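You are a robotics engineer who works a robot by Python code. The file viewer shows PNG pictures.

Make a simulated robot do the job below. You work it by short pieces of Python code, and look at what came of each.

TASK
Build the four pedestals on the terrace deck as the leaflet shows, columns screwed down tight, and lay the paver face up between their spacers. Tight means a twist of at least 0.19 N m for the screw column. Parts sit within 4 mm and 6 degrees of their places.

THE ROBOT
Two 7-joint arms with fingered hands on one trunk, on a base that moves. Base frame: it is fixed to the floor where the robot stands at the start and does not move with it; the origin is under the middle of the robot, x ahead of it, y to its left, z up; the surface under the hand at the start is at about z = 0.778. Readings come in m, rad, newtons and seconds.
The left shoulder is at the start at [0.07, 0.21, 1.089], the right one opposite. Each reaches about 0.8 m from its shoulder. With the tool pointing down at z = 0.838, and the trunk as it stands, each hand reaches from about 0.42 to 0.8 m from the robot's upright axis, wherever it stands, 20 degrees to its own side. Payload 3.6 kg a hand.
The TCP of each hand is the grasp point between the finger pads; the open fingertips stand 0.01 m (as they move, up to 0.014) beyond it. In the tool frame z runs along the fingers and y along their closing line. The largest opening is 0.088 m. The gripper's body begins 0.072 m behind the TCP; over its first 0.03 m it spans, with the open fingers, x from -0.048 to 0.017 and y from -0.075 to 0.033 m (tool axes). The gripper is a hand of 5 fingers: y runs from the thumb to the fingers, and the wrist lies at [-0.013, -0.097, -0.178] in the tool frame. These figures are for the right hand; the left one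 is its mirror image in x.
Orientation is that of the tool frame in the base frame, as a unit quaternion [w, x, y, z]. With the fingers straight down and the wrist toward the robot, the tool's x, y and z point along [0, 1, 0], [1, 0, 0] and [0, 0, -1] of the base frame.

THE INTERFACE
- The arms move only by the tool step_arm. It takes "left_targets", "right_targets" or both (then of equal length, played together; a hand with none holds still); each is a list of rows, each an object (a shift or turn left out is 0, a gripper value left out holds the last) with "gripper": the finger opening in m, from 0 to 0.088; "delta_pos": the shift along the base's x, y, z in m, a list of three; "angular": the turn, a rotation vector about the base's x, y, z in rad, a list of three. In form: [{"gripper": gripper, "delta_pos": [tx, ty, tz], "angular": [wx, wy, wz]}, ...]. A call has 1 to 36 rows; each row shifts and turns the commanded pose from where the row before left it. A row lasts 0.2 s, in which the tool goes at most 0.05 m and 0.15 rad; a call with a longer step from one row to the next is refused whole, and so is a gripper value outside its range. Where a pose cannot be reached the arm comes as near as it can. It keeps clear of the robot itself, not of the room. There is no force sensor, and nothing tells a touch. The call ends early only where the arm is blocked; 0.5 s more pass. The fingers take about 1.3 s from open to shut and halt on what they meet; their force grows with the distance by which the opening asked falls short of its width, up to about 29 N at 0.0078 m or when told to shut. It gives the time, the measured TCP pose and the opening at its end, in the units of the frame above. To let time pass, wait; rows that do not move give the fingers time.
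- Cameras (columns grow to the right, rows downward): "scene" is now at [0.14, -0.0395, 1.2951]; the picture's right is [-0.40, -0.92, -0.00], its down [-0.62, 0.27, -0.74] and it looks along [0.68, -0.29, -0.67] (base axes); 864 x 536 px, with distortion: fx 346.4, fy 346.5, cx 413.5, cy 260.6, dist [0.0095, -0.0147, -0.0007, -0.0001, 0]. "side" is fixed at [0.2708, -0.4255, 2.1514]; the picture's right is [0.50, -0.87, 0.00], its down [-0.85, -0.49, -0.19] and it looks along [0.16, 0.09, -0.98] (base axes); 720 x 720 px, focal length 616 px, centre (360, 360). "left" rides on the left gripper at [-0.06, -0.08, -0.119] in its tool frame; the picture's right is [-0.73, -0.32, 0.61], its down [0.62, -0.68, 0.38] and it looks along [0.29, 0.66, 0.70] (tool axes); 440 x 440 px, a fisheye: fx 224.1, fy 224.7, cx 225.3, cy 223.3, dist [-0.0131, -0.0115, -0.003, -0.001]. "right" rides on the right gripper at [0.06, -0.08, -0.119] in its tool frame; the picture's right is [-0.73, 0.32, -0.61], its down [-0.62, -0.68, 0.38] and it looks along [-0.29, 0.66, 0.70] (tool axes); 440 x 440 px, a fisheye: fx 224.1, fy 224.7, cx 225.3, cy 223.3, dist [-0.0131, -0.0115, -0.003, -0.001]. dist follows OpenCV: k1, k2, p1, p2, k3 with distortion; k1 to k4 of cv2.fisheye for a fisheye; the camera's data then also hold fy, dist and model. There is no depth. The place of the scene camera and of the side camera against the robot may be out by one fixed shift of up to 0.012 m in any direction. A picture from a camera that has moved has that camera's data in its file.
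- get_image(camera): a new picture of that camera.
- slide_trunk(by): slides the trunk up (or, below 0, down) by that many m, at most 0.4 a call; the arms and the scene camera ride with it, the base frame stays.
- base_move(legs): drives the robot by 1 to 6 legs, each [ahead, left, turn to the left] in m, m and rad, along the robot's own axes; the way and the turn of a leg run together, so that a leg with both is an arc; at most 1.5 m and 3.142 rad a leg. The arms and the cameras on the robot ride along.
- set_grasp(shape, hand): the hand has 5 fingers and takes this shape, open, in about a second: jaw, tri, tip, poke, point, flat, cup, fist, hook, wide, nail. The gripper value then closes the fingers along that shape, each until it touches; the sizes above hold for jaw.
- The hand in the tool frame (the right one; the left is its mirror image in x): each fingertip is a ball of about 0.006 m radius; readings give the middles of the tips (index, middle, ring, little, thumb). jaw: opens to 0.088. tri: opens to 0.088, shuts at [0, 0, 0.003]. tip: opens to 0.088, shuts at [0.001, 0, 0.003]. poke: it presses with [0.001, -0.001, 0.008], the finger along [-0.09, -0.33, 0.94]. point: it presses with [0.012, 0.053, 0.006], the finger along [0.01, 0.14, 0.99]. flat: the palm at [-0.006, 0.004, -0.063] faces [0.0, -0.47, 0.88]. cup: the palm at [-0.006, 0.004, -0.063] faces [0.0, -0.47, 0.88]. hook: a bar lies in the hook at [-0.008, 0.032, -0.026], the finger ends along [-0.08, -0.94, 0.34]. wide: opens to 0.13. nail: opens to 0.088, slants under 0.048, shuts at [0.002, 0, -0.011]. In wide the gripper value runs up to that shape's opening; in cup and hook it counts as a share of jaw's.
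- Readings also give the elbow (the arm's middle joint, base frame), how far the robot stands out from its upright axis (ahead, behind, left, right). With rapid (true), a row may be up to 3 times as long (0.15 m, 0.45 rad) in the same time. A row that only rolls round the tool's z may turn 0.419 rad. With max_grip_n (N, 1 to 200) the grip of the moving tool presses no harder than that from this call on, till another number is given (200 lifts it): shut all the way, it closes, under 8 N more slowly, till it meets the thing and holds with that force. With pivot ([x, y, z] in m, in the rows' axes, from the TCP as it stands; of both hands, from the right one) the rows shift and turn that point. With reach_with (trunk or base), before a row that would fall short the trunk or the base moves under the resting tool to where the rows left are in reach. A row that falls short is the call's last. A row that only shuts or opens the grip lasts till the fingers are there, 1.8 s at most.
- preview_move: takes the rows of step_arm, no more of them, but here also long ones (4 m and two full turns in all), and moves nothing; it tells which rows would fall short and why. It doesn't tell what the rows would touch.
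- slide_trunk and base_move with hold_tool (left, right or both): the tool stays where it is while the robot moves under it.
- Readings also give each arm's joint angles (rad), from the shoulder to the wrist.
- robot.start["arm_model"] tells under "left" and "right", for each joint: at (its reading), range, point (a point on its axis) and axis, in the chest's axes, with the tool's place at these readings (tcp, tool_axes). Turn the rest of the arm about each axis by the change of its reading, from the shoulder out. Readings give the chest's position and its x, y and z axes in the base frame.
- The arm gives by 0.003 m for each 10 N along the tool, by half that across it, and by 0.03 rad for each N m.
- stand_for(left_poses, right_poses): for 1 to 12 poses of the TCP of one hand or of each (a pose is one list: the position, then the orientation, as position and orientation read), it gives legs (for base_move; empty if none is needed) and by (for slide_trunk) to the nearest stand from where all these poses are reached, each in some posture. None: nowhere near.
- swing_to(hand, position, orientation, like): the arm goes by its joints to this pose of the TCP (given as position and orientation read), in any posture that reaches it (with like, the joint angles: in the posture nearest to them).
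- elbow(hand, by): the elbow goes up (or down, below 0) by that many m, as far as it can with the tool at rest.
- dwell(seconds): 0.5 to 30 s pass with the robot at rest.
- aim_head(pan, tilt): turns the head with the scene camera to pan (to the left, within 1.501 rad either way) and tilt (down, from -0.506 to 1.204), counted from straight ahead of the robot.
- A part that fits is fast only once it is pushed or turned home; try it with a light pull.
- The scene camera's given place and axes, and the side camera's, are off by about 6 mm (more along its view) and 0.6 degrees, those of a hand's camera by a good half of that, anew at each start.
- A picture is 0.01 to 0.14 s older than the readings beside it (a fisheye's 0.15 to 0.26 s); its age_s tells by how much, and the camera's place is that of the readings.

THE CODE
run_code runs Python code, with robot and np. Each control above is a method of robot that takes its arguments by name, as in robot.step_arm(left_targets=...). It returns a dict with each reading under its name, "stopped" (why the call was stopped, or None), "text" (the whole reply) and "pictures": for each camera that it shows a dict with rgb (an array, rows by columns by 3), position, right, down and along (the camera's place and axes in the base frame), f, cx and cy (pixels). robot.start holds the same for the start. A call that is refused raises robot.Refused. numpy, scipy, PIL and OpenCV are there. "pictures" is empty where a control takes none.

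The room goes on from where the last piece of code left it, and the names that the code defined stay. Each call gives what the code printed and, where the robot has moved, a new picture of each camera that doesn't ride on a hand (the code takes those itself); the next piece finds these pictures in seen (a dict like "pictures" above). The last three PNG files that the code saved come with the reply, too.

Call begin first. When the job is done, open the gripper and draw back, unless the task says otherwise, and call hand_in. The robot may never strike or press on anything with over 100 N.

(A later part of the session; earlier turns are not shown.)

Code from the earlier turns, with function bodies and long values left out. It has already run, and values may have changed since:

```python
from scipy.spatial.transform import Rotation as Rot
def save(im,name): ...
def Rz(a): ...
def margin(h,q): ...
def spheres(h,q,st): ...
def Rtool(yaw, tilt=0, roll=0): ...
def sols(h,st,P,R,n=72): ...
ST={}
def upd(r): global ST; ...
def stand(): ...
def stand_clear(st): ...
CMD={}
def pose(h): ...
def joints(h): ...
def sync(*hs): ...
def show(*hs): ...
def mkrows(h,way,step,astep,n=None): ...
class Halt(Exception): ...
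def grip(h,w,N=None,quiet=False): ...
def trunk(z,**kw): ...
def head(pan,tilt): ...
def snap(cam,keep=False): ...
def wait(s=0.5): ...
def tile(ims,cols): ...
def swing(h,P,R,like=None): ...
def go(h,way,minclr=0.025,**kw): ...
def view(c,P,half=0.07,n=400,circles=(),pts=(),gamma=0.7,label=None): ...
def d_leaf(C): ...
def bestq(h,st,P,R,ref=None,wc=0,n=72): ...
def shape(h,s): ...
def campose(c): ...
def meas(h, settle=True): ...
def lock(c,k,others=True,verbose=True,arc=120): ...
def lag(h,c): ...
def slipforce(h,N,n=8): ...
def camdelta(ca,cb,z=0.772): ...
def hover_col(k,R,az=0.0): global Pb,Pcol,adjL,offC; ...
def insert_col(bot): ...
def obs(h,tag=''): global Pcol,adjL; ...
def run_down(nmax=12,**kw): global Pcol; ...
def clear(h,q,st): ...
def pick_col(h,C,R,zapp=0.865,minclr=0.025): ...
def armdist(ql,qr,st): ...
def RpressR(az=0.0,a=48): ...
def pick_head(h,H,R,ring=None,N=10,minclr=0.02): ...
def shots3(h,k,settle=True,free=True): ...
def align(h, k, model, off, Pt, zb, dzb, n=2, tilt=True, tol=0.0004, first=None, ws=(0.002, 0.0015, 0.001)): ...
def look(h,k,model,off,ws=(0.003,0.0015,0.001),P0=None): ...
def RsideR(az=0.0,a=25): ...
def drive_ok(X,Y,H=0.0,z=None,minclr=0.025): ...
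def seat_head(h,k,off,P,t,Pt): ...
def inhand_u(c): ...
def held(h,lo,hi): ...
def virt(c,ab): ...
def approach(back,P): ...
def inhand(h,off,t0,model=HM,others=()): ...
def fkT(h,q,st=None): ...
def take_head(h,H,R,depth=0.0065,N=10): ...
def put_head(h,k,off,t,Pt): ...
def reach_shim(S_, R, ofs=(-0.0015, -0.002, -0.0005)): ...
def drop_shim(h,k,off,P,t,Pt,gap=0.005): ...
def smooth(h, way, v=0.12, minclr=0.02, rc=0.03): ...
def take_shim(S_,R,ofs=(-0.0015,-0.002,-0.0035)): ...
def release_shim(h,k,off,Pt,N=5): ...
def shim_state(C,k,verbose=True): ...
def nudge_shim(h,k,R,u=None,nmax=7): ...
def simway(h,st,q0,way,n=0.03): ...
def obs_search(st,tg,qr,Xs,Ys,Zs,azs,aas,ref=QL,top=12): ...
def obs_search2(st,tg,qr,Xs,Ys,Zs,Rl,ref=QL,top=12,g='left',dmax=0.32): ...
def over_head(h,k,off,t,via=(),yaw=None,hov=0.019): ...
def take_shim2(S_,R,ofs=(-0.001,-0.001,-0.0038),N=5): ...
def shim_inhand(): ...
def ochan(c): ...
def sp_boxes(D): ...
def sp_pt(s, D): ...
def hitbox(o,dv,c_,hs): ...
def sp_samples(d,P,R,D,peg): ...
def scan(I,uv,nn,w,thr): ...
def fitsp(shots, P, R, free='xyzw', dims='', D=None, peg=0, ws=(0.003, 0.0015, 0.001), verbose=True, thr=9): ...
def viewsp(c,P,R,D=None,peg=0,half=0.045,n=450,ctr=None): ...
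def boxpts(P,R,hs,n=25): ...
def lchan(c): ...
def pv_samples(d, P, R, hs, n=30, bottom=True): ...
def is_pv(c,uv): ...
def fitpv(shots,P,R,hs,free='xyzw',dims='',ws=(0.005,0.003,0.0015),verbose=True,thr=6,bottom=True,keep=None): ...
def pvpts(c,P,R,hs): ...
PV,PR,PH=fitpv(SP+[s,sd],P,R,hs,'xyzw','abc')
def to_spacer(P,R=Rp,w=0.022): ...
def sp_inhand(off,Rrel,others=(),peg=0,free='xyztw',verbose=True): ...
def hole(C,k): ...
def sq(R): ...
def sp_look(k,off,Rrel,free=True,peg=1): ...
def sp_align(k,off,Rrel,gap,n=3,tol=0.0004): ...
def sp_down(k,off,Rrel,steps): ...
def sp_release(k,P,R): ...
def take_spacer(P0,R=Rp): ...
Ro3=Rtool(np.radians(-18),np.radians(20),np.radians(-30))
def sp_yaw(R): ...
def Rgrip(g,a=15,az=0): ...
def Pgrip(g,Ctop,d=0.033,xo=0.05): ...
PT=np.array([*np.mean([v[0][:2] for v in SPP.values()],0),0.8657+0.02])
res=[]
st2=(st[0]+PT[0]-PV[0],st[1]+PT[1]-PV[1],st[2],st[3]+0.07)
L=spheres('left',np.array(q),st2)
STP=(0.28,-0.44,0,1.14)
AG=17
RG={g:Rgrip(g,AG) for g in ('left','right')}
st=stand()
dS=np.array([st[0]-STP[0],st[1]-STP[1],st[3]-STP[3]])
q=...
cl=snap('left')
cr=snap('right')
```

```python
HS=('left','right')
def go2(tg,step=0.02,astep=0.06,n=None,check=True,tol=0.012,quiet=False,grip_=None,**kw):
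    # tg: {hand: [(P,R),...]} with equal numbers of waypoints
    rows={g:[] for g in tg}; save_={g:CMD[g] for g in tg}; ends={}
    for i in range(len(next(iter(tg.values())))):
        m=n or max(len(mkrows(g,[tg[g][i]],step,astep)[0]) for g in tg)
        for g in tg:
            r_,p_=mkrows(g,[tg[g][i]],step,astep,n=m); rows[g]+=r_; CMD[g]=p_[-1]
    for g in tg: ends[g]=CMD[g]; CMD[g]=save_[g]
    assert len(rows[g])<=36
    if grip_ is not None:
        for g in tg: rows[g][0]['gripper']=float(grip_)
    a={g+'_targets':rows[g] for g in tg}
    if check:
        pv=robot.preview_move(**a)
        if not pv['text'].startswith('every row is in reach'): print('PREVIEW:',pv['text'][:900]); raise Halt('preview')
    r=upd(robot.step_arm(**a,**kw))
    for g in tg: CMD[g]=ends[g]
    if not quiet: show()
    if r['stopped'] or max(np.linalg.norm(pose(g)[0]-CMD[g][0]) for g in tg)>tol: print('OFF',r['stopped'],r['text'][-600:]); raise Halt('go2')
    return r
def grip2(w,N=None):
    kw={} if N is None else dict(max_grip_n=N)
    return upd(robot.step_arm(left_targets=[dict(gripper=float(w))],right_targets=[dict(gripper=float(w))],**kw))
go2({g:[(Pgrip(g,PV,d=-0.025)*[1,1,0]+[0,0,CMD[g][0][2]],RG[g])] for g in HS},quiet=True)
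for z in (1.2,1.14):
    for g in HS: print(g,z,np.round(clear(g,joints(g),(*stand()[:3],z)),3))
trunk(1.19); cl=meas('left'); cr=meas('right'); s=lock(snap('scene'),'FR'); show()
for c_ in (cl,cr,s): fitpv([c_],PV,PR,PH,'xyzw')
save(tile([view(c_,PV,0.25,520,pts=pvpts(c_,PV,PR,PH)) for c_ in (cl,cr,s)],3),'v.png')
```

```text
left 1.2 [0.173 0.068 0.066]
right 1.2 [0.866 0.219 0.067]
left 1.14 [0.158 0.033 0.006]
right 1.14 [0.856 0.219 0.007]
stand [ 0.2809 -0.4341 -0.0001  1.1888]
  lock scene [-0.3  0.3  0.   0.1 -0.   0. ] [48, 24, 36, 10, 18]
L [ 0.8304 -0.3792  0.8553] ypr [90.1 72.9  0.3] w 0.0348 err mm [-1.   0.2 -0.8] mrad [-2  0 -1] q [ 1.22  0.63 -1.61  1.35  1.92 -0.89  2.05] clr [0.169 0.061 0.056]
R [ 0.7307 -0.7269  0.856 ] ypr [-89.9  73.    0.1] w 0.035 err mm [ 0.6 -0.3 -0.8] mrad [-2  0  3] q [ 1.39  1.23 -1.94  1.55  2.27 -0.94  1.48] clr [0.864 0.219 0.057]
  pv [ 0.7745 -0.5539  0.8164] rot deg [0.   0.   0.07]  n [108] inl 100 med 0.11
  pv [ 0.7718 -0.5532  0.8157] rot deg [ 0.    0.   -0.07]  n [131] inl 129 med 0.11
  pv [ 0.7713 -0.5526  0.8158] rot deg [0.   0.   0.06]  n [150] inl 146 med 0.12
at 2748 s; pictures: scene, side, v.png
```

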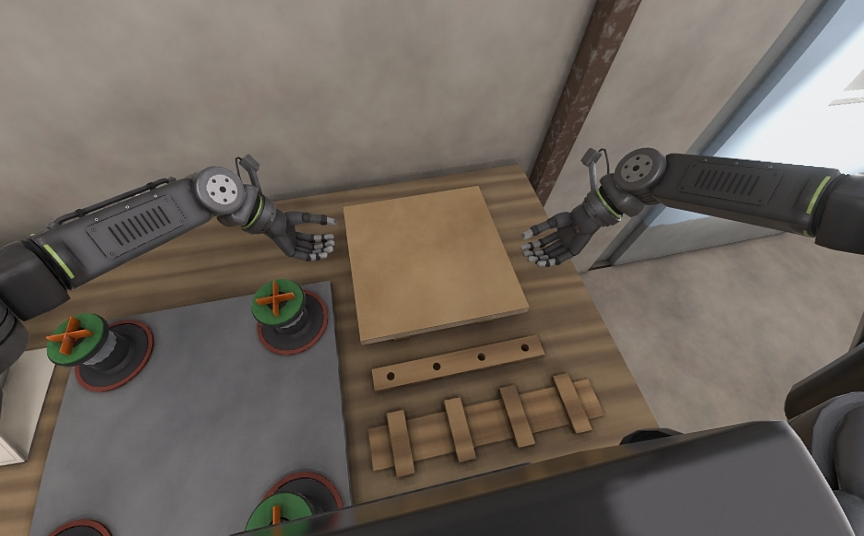

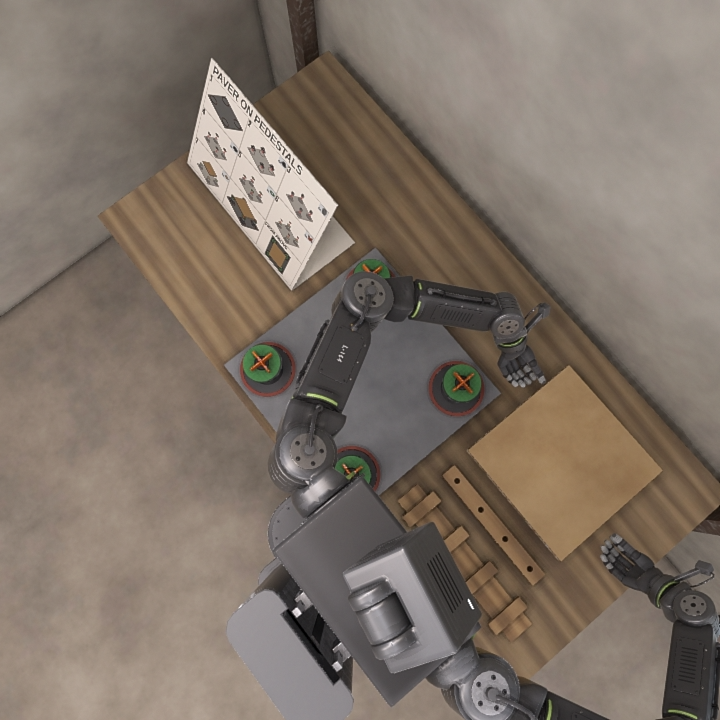

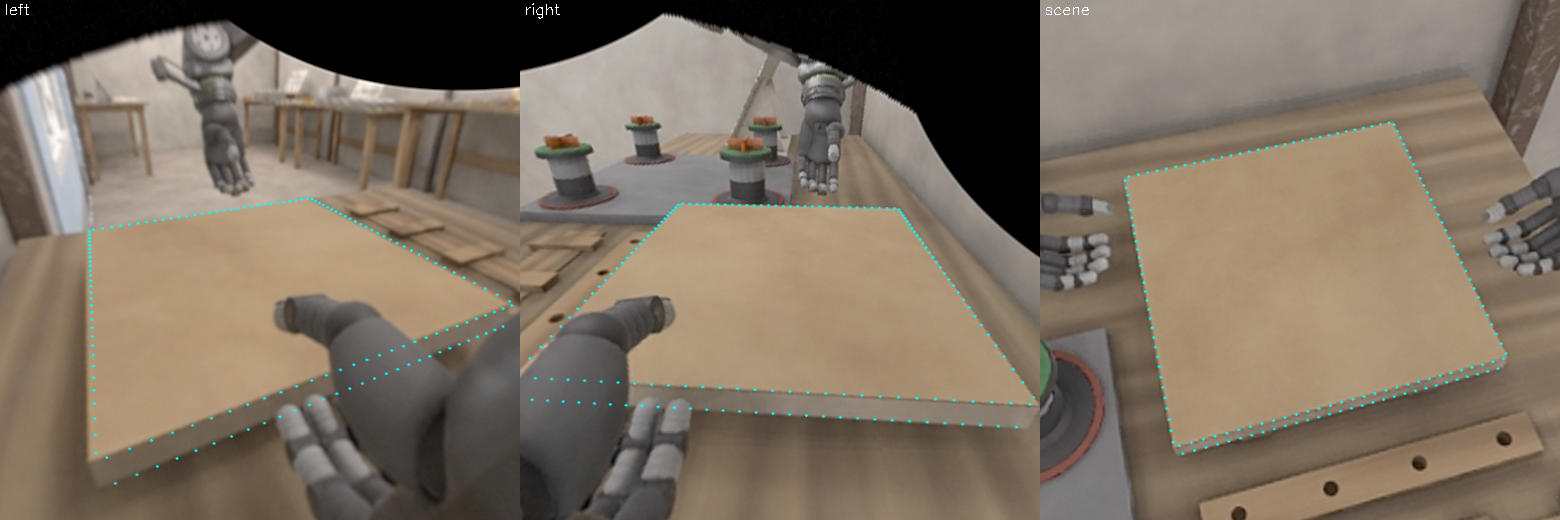

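```python
grip2(0.040); trunk(1.139); cl=meas('left'); cr=meas('right')
def pv_rel(C=None,P0=None,R0=None):
    out={}
    for c_ in C:
        g=c_['name']; P,R,_=fitpv([c_],PV if P0 is None else P0,PR if R0 is None else R0,PH,'xyzw',verbose=False); Pc,Rc=campose(c_); out[g]=Pc-P; print(g,'TCP from top centre',np.round((Pc-P)*1000,1))
    return out
o=pv_rel([cl,cr])
tg={g:[(CMD[g][0]+(Pgrip(g,np.zeros(3),d=0.005)-o[g]),RG[g])] for g in HS}
for g in HS: print(np.round((tg[g][0][0]-CMD[g][0])*1000,1))
go2({g:[(CMD[g][0]+(tg[g][0][0]-CMD[g][0])*[1,0,1],RG[g]),tg[g][0]] for g in HS},step=0.008)
cl=meas('left'); cr=meas('right'); o=pv_rel([cl,cr]); s=snap('scene')
save(tile([view(cl,pose('left')[0],0.09,450),view(cr,pose('right')[0],0.09,450),view(cr,pose('left')[0]+[0,0,0.03],0.12,450),view(cl,pose('right')[0]+[0,0,0.03],0.12,450),view(s,pose('left')[0],0.12,450),view(s,pose('right')[0],0.12,450)],3),'v.png')
```

```text
stand [ 0.2811 -0.4343 -0.0001  1.1408]
left TCP from top centre [ 57.6 173.8  -9.4]
right TCP from top centre [ -41.9 -173.7   -7.2]
[  1.4 -29.3  -0.6]
[ 0.9 29.2 -2.8]
L [ 0.8314 -0.4079  0.8035] ypr [89.5 73.  -0.9] w 0.0386 err mm [-0.3 -0.6 -2.6] mrad [ 0 -5  5] q [ 1.21  0.57 -1.61  1.34  1.87 -0.86  2.12] clr [0.169 0.033 0.005]
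R [ 0.7304 -0.6973  0.8056] ypr [-89.9  73.    0.1] w 0.0391 err mm [0.8 1.  0.8] mrad [ 1 -1 -1] q [ 1.36  1.21 -1.92  1.61  2.22 -0.88  1.57] clr [0.838 0.219 0.005]
left TCP from top centre [ 59.2 145.7 -10.2]
right TCP from top centre [ -42.  -144.2  -10.5]
at 2753 s; pictures: scene, side, v.png
```

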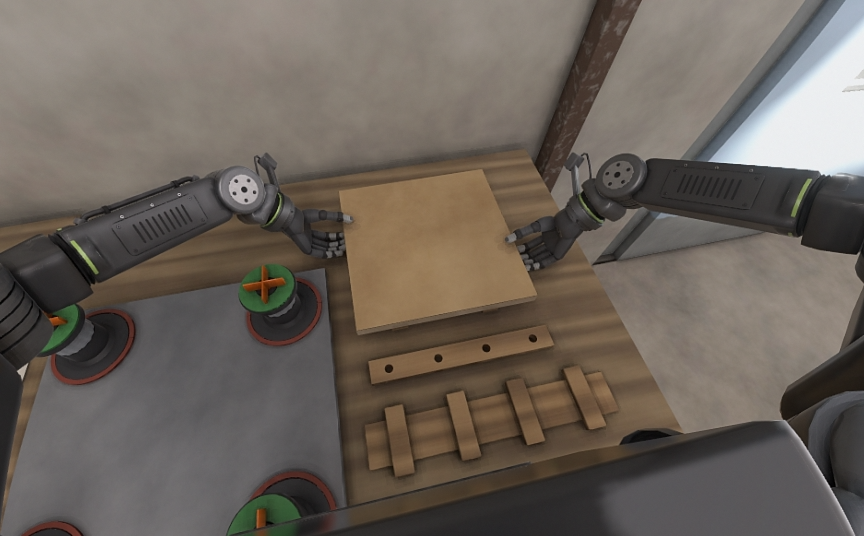

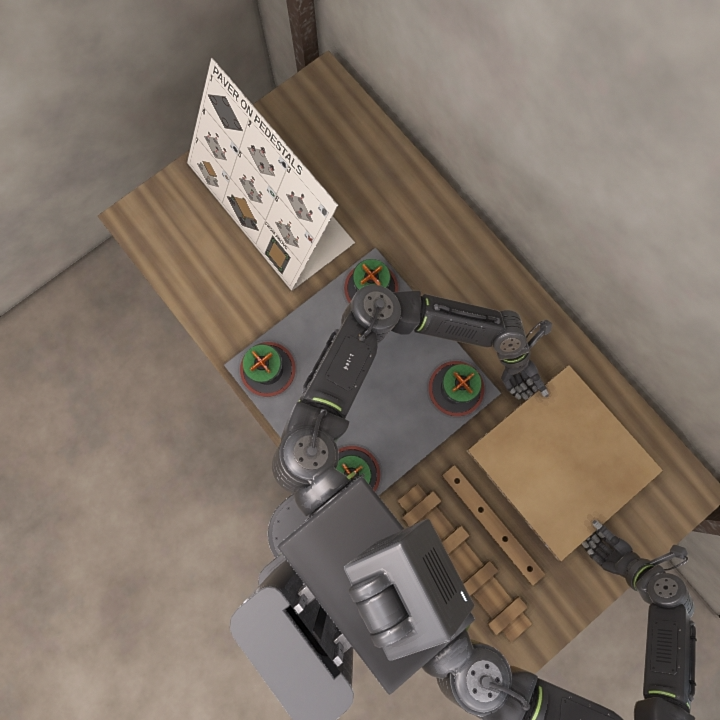

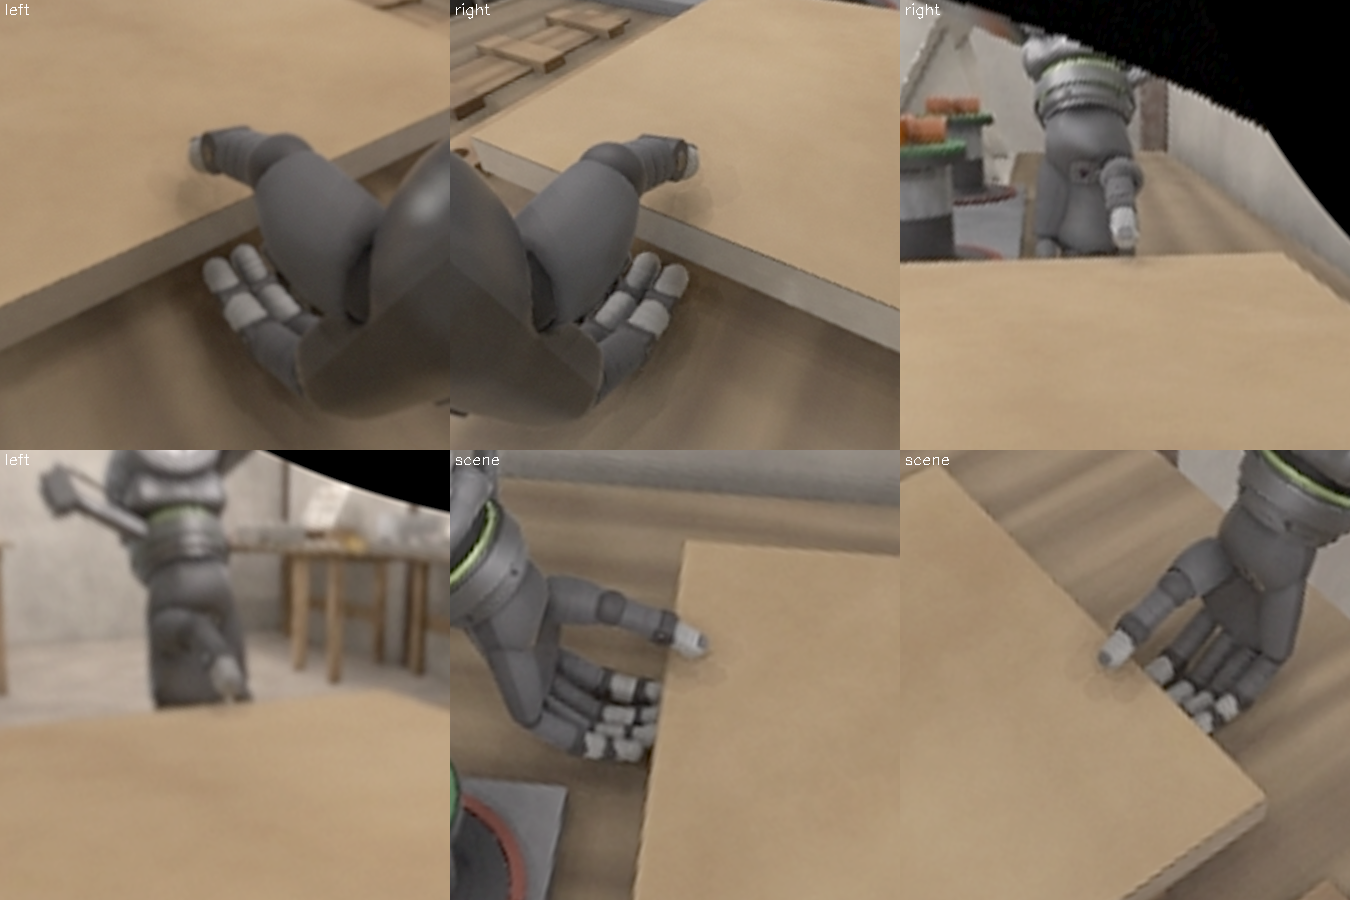

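```python
go2({g:[(CMD[g][0]+(Pgrip(g,np.zeros(3),d=0.033)+[0,0,0.0005]-o[g]),RG[g])] for g in HS},step=0.007)
cl=meas('left'); cr=meas('right'); o=pv_rel([cl,cr])
for g in HS: print(g,ST[g+'_fingertips'])
grip2(0.026); grip2(0.0,10); wait()
def tips():
    for g in HS: print(g,'w',ST[g+'_grip_width'],'y',np.round(np.array(ST[g+'_fingertips'])[:,1]*1000,1),'z',np.round(np.array(ST[g+'_fingertips'])[:,2]*1000,1))
tips(); cl2=snap('left'); cr2=snap('right'); o2=pv_rel([cl2,cr2]); s=lock(snap('scene'),'FR',verbose=False); fitpv([s],PV,PR,PH,'xyzw')
for g,c_ in (('left',cl2),('right',cr2)): print(g,'lag',*lag(g,c_))
save(tile([view(cl,pose('left')[0],0.08,450),view(cr,pose('right')[0],0.08,450),view(s,pose('left')[0],0.1,450),view(cl2,pose('left')[0],0.08,450),view(cr2,pose('right')[0],0.08,450),view(s,pose('right')[0],0.1,450)],3),'v.png')
```

```text
L [ 0.8324 -0.4372  0.8063] ypr [89.3 72.9 -0.6] w 0.0386 err mm [ 0.5 -0.2 -0.5] mrad [ 1 -3 -3] q [ 1.21  0.49 -1.61  1.31  1.84 -0.86  2.16] clr [0.186 0.041 0.006]
R [ 0.7315 -0.6707  0.8051] ypr [-89.8  73.1  -0.1] w 0.0391 err mm [ 1.5 -0.3 -0.9] mrad [2 0 5] q [ 1.36  1.17 -1.92  1.65  2.17 -0.84  1.65] clr [0.811 0.216 0.005]
left TCP from top centre [ 59.8 115.5  -9.2]
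right TCP from top centre [ -39.9 -116.6  -10.1]
left [[-0.0052, 0.0255, 0.0027], [0.0091, 0.0268, 0.0041], [0.0226, 0.027, 0.0011], [0.036, 0.0267, -0.0103], [-0.0007, -0.0262, 0.0025]]
right [[0.0048, 0.0265, 0.003], [-0.0085, 0.0268, 0.0031], [-0.023, 0.0253, 0.0001], [-0.0359, 0.0276, -0.0094], [-0.0005, -0.0255, 0.0025]]
left w 0.0178 y [ 14.5  14.3  14.9  19.  -15.4] z [  3.9   2.5   0.4 -10.3   2.2]
right w 0.0158 y [ 13.4  12.9  14.1  17.7 -15.7] z [  3.9   4.7   0.9 -10.1   2. ]
left TCP from top centre [ 59.8 115.7  -9.5]
right TCP from top centre [ -39.7 -116.4  -10.6]
  pv [ 0.7712 -0.5528  0.8158] rot deg [0.   0.   0.08]  n [146] inl 144 med 0.12
left lag [ 0.8  0.1 -0.4] [-0.5 -2.   1.2]
right lag [-0.4  0.3 -0.5] [ 2.2 -1.9  0.2]
at 2759 s; pictures: scene, side, v.png
```

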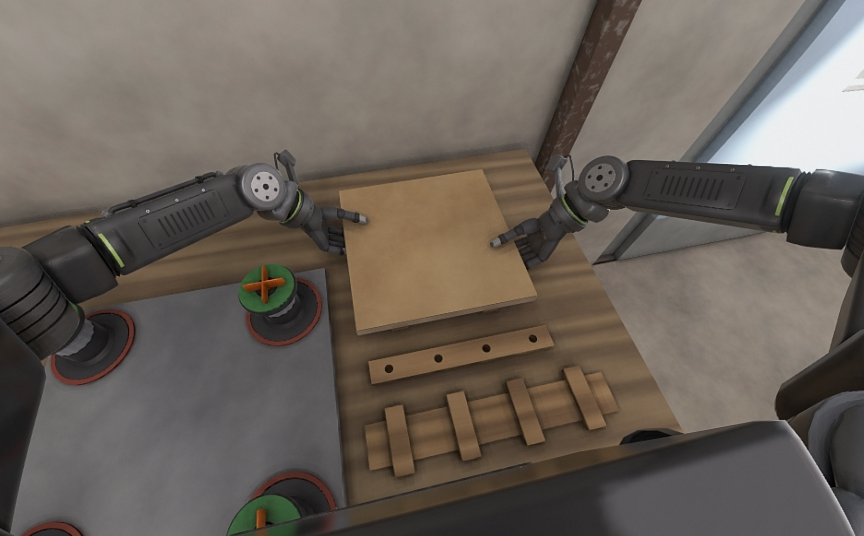

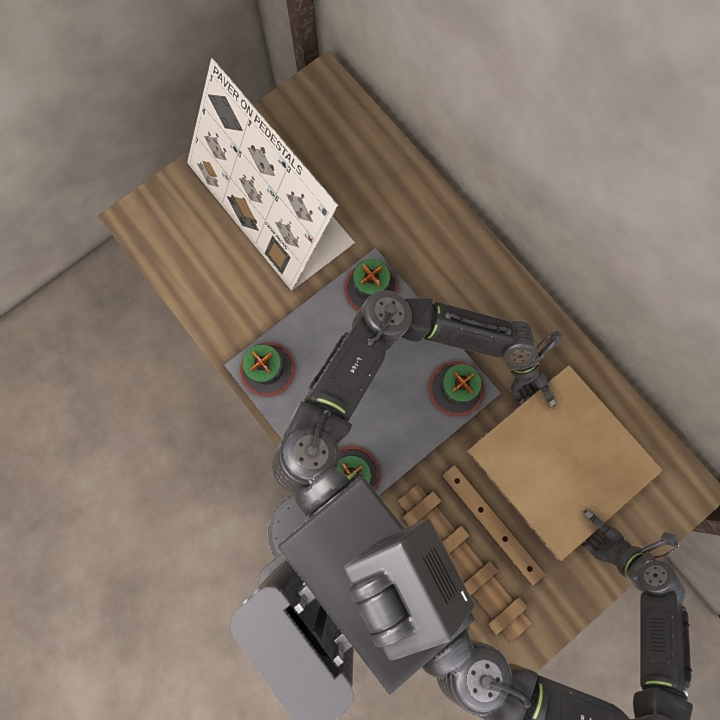

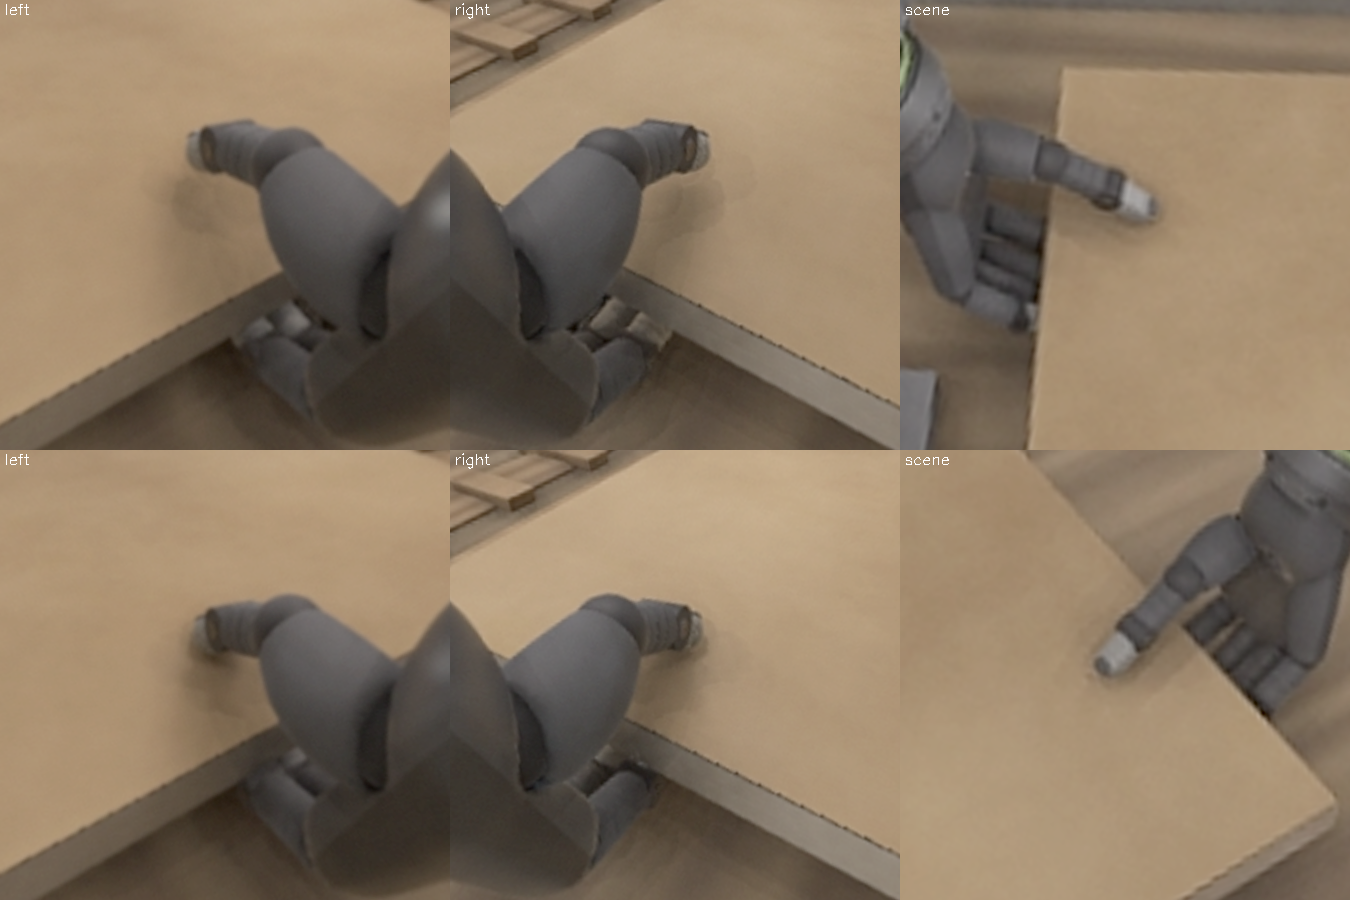

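```python
def pv_state(P0,R0,k='FR',lockhands=False,verbose=True,ws=(0.005,0.003,0.0015)):
    wait(); cl=snap('left'); cr=snap('right'); s=lock(snap('scene'),k,verbose=False); sd=snap('side')
    P,R,_=fitpv([s],P0,R0,PH,'xyztw',ws=ws,verbose=False); print('  scene: paver',np.round(P,4),'rot',np.round(np.degrees(Rot.from_matrix(R).as_rotvec()),2))
    for g,c_ in (('left',cl),('right',cr)):
        Q,Rq,_=fitpv([c_],P,R,PH,'xyztw',ws=ws,verbose=False); Pc,Rc=campose(c_)
        if verbose: print('  ',g[0],'TCP in paver',np.round(Rq.T@(Pc-Q)*1000,1),'rot',np.round(np.degrees(Rot.from_matrix(Rq).as_rotvec()),2),'lag',*lag(g,c_),'tips y',np.round(np.array(ST[g+'_fingertips'])[:,1]*1000,1))
    return P,R,[cl,cr,s,sd]
def shift2(d,**kw): return go2({g:[(CMD[g][0]+np.array(d),CMD[g][1])] for g in HS},quiet=True,**kw)
grip2(0.0,200); wait(1.0); Pv,Rv,C=pv_state(PV,PR)
for i in range(3):
    shift2((0,0,0.004),step=0.002); Pv,Rv,C=pv_state(Pv,Rv)
save(tile([view(C[0],pose('left')[0],0.08,450),view(C[1],pose('right')[0],0.08,450),view(C[2],Pv,0.25,450,pts=pvpts(C[2],Pv,Rv,PH))],3),'v.png')
```

```text
scene: paver [ 0.7709 -0.5527  0.8163] rot [0.15 0.15 0.11]
   l TCP in paver [ 59.7 115.6  -9.2] rot [-0.21 -0.03 -0.05] lag [-0.2 -1.9  0.7] [-7.4  0.2 -2. ] tips y [ 12.7  13.6  14.8  17.8 -14.4]
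   r TCP in paver [ -39.3 -116.2  -10.5] rot [-0.02 -0.    0.13] lag [ 0.4 -1.2  0.1] [ 6.  -5.5  1.2] tips y [ 12.8  13.6  13.4  16.6 -13.7]
  scene: paver [ 0.7709 -0.5527  0.8163] rot [0.15 0.15 0.09]
   l TCP in paver [ 60.2 115.5  -8.5] rot [-0.24  0.03 -0.05] lag [-0.4 -1.2 -5.7] [-6.8 -0.2 -1.1] tips y [ 13.7  14.1  14.8  18.1 -12.7]
   r TCP in paver [ -39.3 -116.    -9. ] rot [ 0.01 -0.07 -0.04] lag [ 1.4 -0.3 -1.9] [ 6.  -7.2 -0.9] tips y [ 13.8  13.9  14.7  17.8 -13.2]
  scene: paver [ 0.7717 -0.553   0.8188] rot [0.4  1.01 0.38]
   l TCP in paver [ 60.2 114.7  -7.6] rot [0.23 0.92 0.41] lag [ 2.  -2.  -3.8] [-8.   0.9  1.3] tips y [ 14.6  15.7  17.   19.9 -10.7]
   r TCP in paver [ -40.4 -115.8   -8.2] rot [0.32 0.95 0.2 ] lag [ 2.  -0.5 -3.3] [ 9.1 -3.8 -0.6] tips y [ 15.   14.8  16.1  19.3 -12.5]
  scene: paver [ 0.7728 -0.5533  0.8237] rot [0.15 1.82 0.44]
   l TCP in paver [ 60.1 114.5  -7.3] rot [-0.01  1.69  0.49] lag [ 1.7 -1.5 -4.1] [-9.   2.   1.5] tips y [ 16.   15.7  17.   19.9 -11.2]
   r TCP in paver [ -41.1 -115.8   -7.4] rot [-0.02  1.66  0.35] lag [ 1.6 -0.2 -1.7] [1.6 1.8 1.3] tips y [ 15.7  15.5  16.8  20.  -10.7]
at 2766 s; pictures: scene, side, v.png
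```

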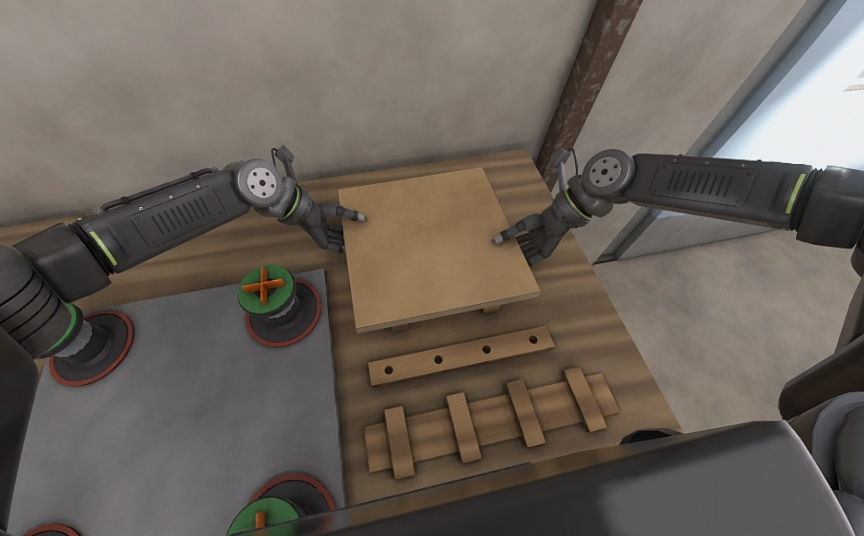

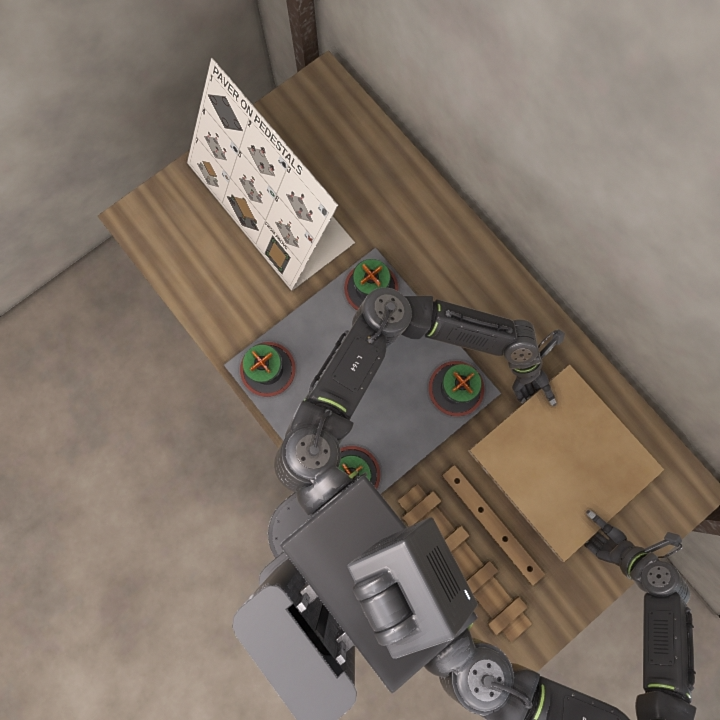

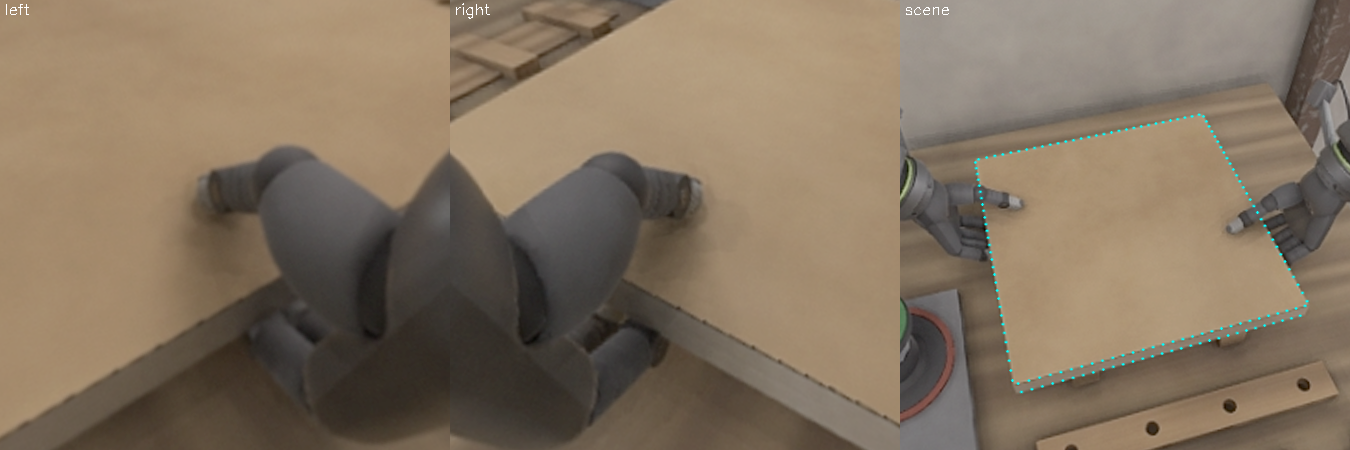

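```python
shift2((0,0,0.006),step=0.002); Pv,Rv,C=pv_state(Pv+[0,0,0.005],Rv)
for i in range(3):
    wait(5.0); Pv,Rv,C=pv_state(Pv,Rv)
save(tile([view(C[0],pose('left')[0],0.08,450),view(C[1],pose('right')[0],0.08,450),view(C[2],Pv,0.25,450,pts=pvpts(C[2],Pv,Rv,PH))],3),'v.png')
```

```text
scene: paver [ 0.7713 -0.5522  0.8319] rot [0.53 1.98 0.74]
   l TCP in paver [ 59.8 114.9  -6.6] rot [0.31 1.92 0.6 ] lag [-1.4 -0.1 -0.4] [-3.3  7.   0.6] tips y [ 16.   15.7  17.   19.9 -11.2]
   r TCP in paver [ -41.3 -115.8   -7.6] rot [0.49 1.87 0.67] lag [-0.4 -0.7  0.8] [-0.3  5.1 -1.9] tips y [ 15.7  15.5  16.8  20.  -10.7]
  scene: paver [ 0.7713 -0.5523  0.832 ] rot [0.56 1.99 0.74]
   l TCP in paver [ 59.7 115.   -6.4] rot [0.28 1.98 0.58] lag [-1.4 -0.1 -0.6] [-3.3  6.9  0.5] tips y [ 16.   15.7  17.   19.9 -11.2]
   r TCP in paver [ -41.2 -115.8   -7.6] rot [0.48 1.88 0.67] lag [-0.3 -0.7  0.8] [-0.2  5.2 -2.2] tips y [ 15.7  15.5  16.8  20.  -10.7]
  scene: paver [ 0.7713 -0.5523  0.8319] rot [0.55 1.99 0.75]
   l TCP in paver [ 59.7 115.1  -6.4] rot [0.28 1.97 0.58] lag [-1.4 -0.1 -0.5] [-3.3  7.   0.5] tips y [ 16.   15.7  17.   19.9 -11.2]
   r TCP in paver [ -41.2 -115.8   -7.6] rot [0.49 1.88 0.67] lag [-0.3 -0.8  0.8] [-0.2  5.1 -2.2] tips y [ 15.7  15.5  16.8  20.  -10.7]
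  scene: paver [ 0.7713 -0.5522  0.8319] rot [0.57 2.   0.76]
   l TCP in paver [ 59.8 115.   -6.4] rot [0.29 1.96 0.58] lag [-1.4 -0.1 -0.6] [-3.3  6.9  0.5] tips y [ 16.   15.7  17.   19.9 -11.2]
   r TCP in paver [ -41.3 -115.8   -7.6] rot [0.49 1.88 0.68] lag [-0.3 -0.7  0.8] [-0.2  5.2 -2.3] tips y [ 15.7  15.5  16.8  20.  -10.7]
at 2785 s; pictures: scene, side, v.png
```

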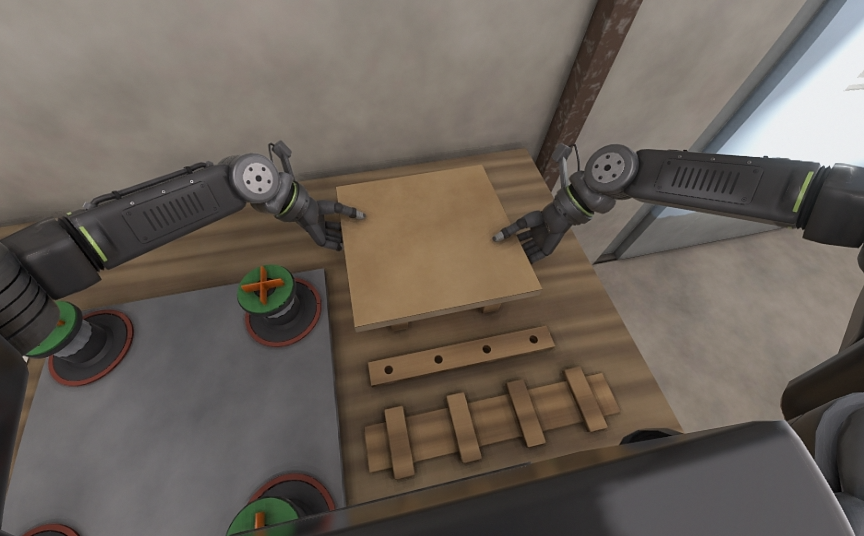

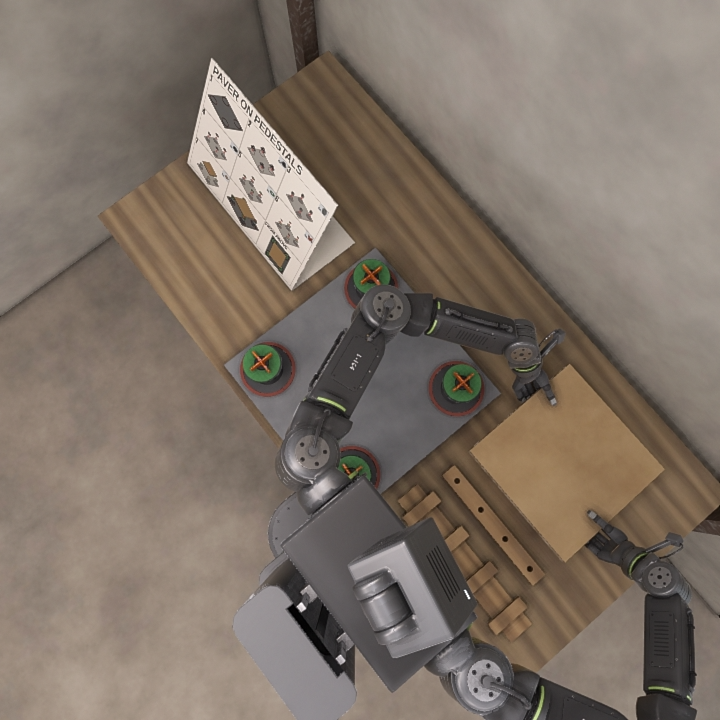

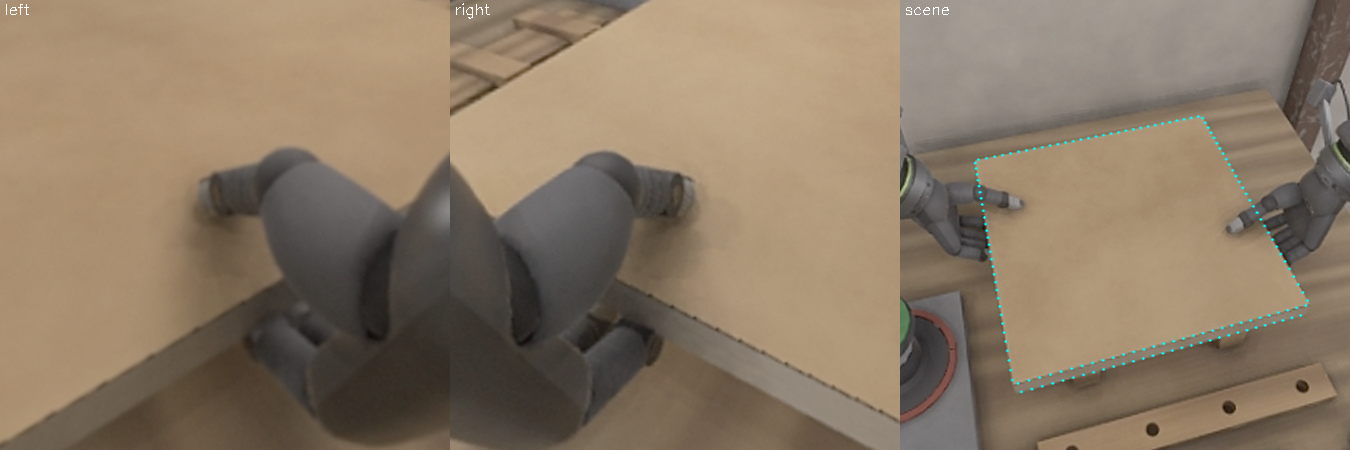

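```python
def rig2(dP,Q=np.eye(3),piv=None,**kw):
    piv=np.zeros(3) if piv is None else np.array(piv)
    return go2({g:[(piv+Q@(CMD[g][0]-piv)+np.array(dP),Q@CMD[g][1])] for g in HS},quiet=True,**kw)
rig2((0,0,0.002),Rv.T,Pv,step=0.003,astep=0.008); Pv,Rv,C=pv_state(Pv+[0,0,0.002],np.eye(3))
trunk(stand()[3]+0.015); Pv,Rv,C=pv_state(Pv+[0,0,0.015],Rv,ws=(0.008,0.004,0.002))
show()
```

```text
scene: paver [ 0.7714 -0.5522  0.8335] rot [ 0.12 -0.1  -0.28]
   l TCP in paver [ 60.  115.   -6.7] rot [ 0.13  0.12 -0.35] lag [ 0.5 -0.3  0.4] [ 2.7 11.5  4.2] tips y [ 16.   15.7  17.   19.9 -11.2]
   r TCP in paver [ -41.6 -115.6   -7.9] rot [ 0.05 -0.2  -0.36] lag [ 0.4  0.1 -0.4] [-3.4  0.8 -5.2] tips y [ 15.7  15.5  16.8  20.  -12.5]
stand [ 0.2843 -0.4347 -0.0001  1.1538]
  scene: paver [ 0.771  -0.5523  0.8493] rot [ 0.26 -0.06 -0.27]
   l TCP in paver [ 60.1 115.   -6.7] rot [-0.12 -0.05 -0.43] lag [ 1.4 -1.1  1.1] [-3.1 -0.9 -0.9] tips y [ 16.   15.7  17.   19.9 -11.2]
   r TCP in paver [ -41.5 -115.7   -7.5] rot [-0.06  0.02 -0.24] lag [-2.1 -0.8 -1.2] [-2.8  3.   3. ] tips y [ 15.7  15.5  16.8  20.  -11.4]
L [ 0.8339 -0.438   0.8408] ypr [83.5 73.3 -6.2] w 0.0142 err mm [ 0.2 -0.2  0.3] mrad [-2 -1  3] q [ 1.26  0.53 -1.62  1.39  1.83 -0.85  2.2 ] clr [0.18  0.057 0.042]
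R [ 0.7304 -0.6689  0.8413] ypr [-84.8  72.2   6. ] w 0.0113 err mm [ 0.2 -0.2  0.5] mrad [-2  2  4] q [ 1.44  1.23 -1.94  1.76  2.1  -0.82  1.74] clr [0.808 0.223 0.043]
at 2788 s; pictures: scene, side
```

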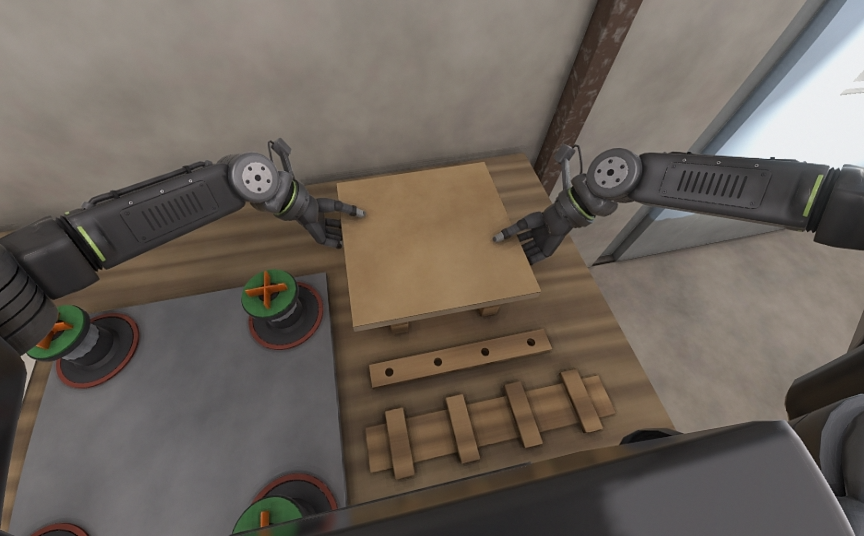

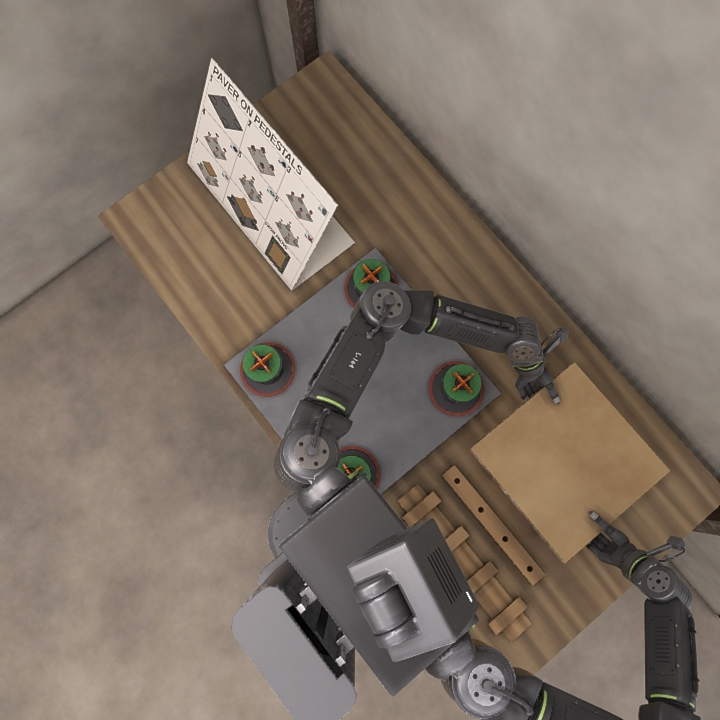

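```python
def carry(dX,dY,dz=0.0):
    global Pv,Rv,C
    T0=np.mean([pose(g)[0] for g in HS],0); st=stand()
    if dz: trunk(st[3]+dz)
    if dX or dY:
        s1=(st[0]+dX,st[1]+dY,st[2],stand()[3]); m=np.min([[clear(g,joints(g),tuple(np.array(stand())+(np.array(s1)-np.array(stand()))*a)) for g in HS] for a in np.linspace(0,1,10)],(0,1)); print('clear',np.round(m,3),round(stand_clear(s1),3)); assert m.min()>0.02
        d=Rz(st[2]).T@np.array([dX,dY,0]); upd(robot.base_move(legs=[[float(d[0]),float(d[1]),0.0]])); sync(); print('stand',np.round(stand(),4),ST.get('stopped'))
    Pv,Rv,C=pv_state(Pv+np.mean([pose(g)[0] for g in HS],0)-T0,Rv,k=KL,ws=(0.008,0.004,0.002))
KL='FR'
carry(-0.02,0)
assert np.linalg.norm(Rot.from_matrix(Rv).as_rotvec())<0.02
carry(0,0,0.955-Pv[2])
```

```text
clear [0.18  0.043 0.042] 0.05
stand [ 0.2659 -0.4353 -0.0001  1.1537] None
  scene: paver [ 0.7518 -0.552   0.8486] rot [ 0.06  0.   -0.34]
   l TCP in paver [ 59.7 115.4  -5.8] rot [-0.19  0.07 -0.51] lag [ 1.1 -0.2  0.4] [ 0.4 -0.6 -1.4] tips y [ 16.   15.7  17.   19.9 -10.6]
   r TCP in paver [ -41.7 -115.7   -7.8] rot [ 0.02 -0.14 -0.29] lag [-1.5  0.8  0.7] [-0.8 -2.3  1.3] tips y [ 15.7  15.5  16.8  20.  -11.4]
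stand [ 0.2658 -0.4351 -0.0001  1.2593]
  scene: paver [ 0.7519 -0.5521  0.9546] rot [ 0.04  0.09 -0.31]
   l TCP in paver [ 60.2 114.8  -6.5] rot [-0.22 -0.14 -0.63] lag [0.4 0.4 2.2] [ 0.1 -2.7  2.1] tips y [ 16.   15.7  17.   19.9 -11.6]
   r TCP in paver [ -41.3 -116.    -7.4] rot [ 0.02  0.02 -0.3 ] lag [-0.5 -0.3  1.4] [-1.2 -0.6  1.5] tips y [ 15.7  15.5  16.8  20.  -11.4]
at 2792 s; pictures: scene, side
```

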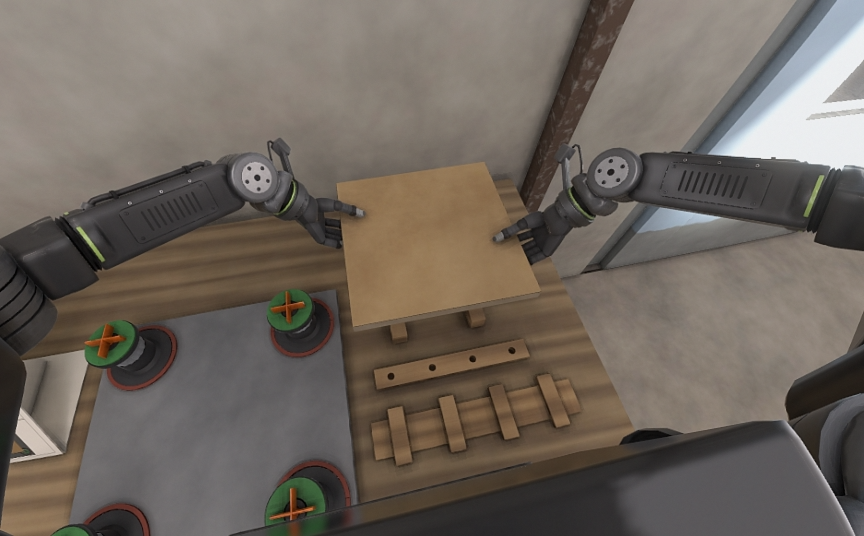

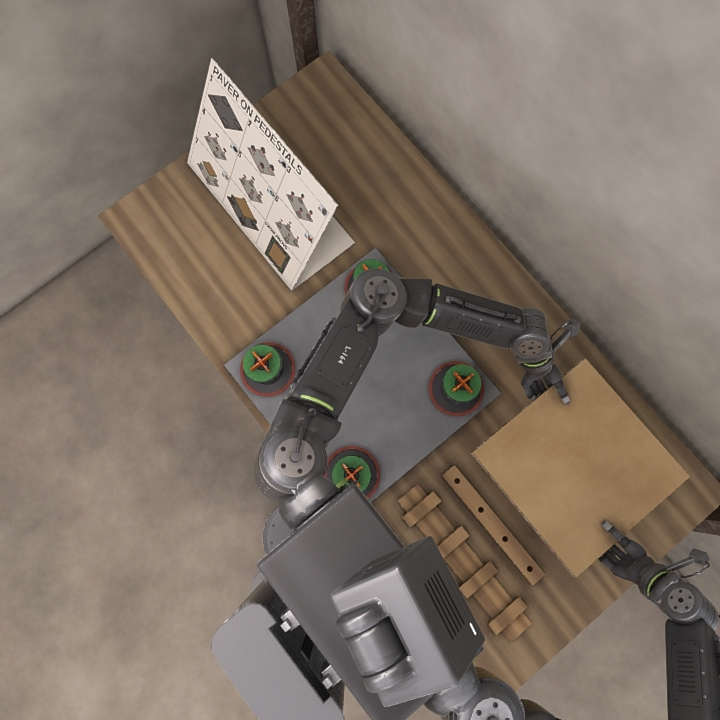

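```python
def okrot(): assert np.linalg.norm(Rot.from_matrix(Rv).as_rotvec()[:2])<0.02
carry(-0.10,0); okrot()
carry(PT[0]-Pv[0],0); okrot()
KL='NR'
carry(0,0.12); okrot()
carry(0,0.13); okrot()
```

```text
clear [0.223 0.122 0.149] 0.051
stand [ 0.166  -0.4352 -0.0021  1.2589] None
  scene: paver [ 0.6528 -0.5528  0.9554] rot [ 0.04  0.24 -0.51]
   l TCP in paver [ 60.1 115.1  -6.4] rot [-0.17  0.09 -0.59] lag [1.8 0.1 0.5] [ 0.2  0.2 -1. ] tips y [ 16.   16.3  16.9  19.9 -10. ]
   r TCP in paver [ -41.4 -115.8   -7.5] rot [-0.07  0.06 -0.44] lag [ 0.3 -0.6 -1. ] [-3.1  0.3 -1.6] tips y [ 15.7  15.5  16.8  20.  -11.4]
clear [0.27  0.123 0.15 ] 0.097
stand [ 0.0599 -0.4357 -0.0003  1.2589] None
  scene: paver [ 0.5442 -0.5515  0.9553] rot [ 0.14  0.39 -0.41]
   l TCP in paver [ 60.  114.8  -6.7] rot [-0.2   0.26 -0.58] lag [ 1.1 -0.6  2.4] [-3.  -0.3  0.3] tips y [ 16.   16.3  17.1  19.9 -10. ]
   r TCP in paver [ -41.4 -115.8   -7.5] rot [-0.02  0.27 -0.53] lag [-2.2 -1.5  1.4] [ 0.2 -1.3 -1.7] tips y [ 15.7  15.5  16.8  20.  -11.4]
clear [0.258 0.132 0.148] 0.197
stand [ 0.0588 -0.3115  0.0015  1.2588] None
  scene: paver [ 0.5443 -0.4288  0.9554] rot [ 0.06  0.35 -0.33]
   l TCP in paver [ 60.1 114.8  -6.8] rot [-0.11  0.24 -0.32] lag [ 0.4 -1.9  0.8] [3.3 0.7 0.9] tips y [ 16.   16.3  17.1  19.9 -10. ]
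   r TCP in paver [ -41.4 -115.8   -7.5] rot [-0.13  0.29 -0.38] lag [-1.9  1.  -0.3] [-2.9 -0.5 -0.8] tips y [ 15.7  15.5  16.8  20.  -11.4]
clear [0.154 0.144 0.148] 0.276
stand [ 0.0579 -0.1822 -0.0004  1.2584] None
  scene: paver [ 0.544  -0.2995  0.9555] rot [-0.02  0.34 -0.55]
   l TCP in paver [ 59.9 114.8  -6.7] rot [-0.14  0.3  -0.55] lag [-0.5 -1.5  0.1] [-0.1  0.7 -0.9] tips y [ 16.   16.3  17.1  19.9 -10. ]
   r TCP in paver [ -41.3 -115.7   -7.4] rot [-0.11  0.27 -0.6 ] lag [-1.  -0.6 -1.4] [-1.4 -0.   1.7] tips y [ 15.7  15.5  16.8  20.  -11.4]
at 2801 s; pictures: scene, side
```

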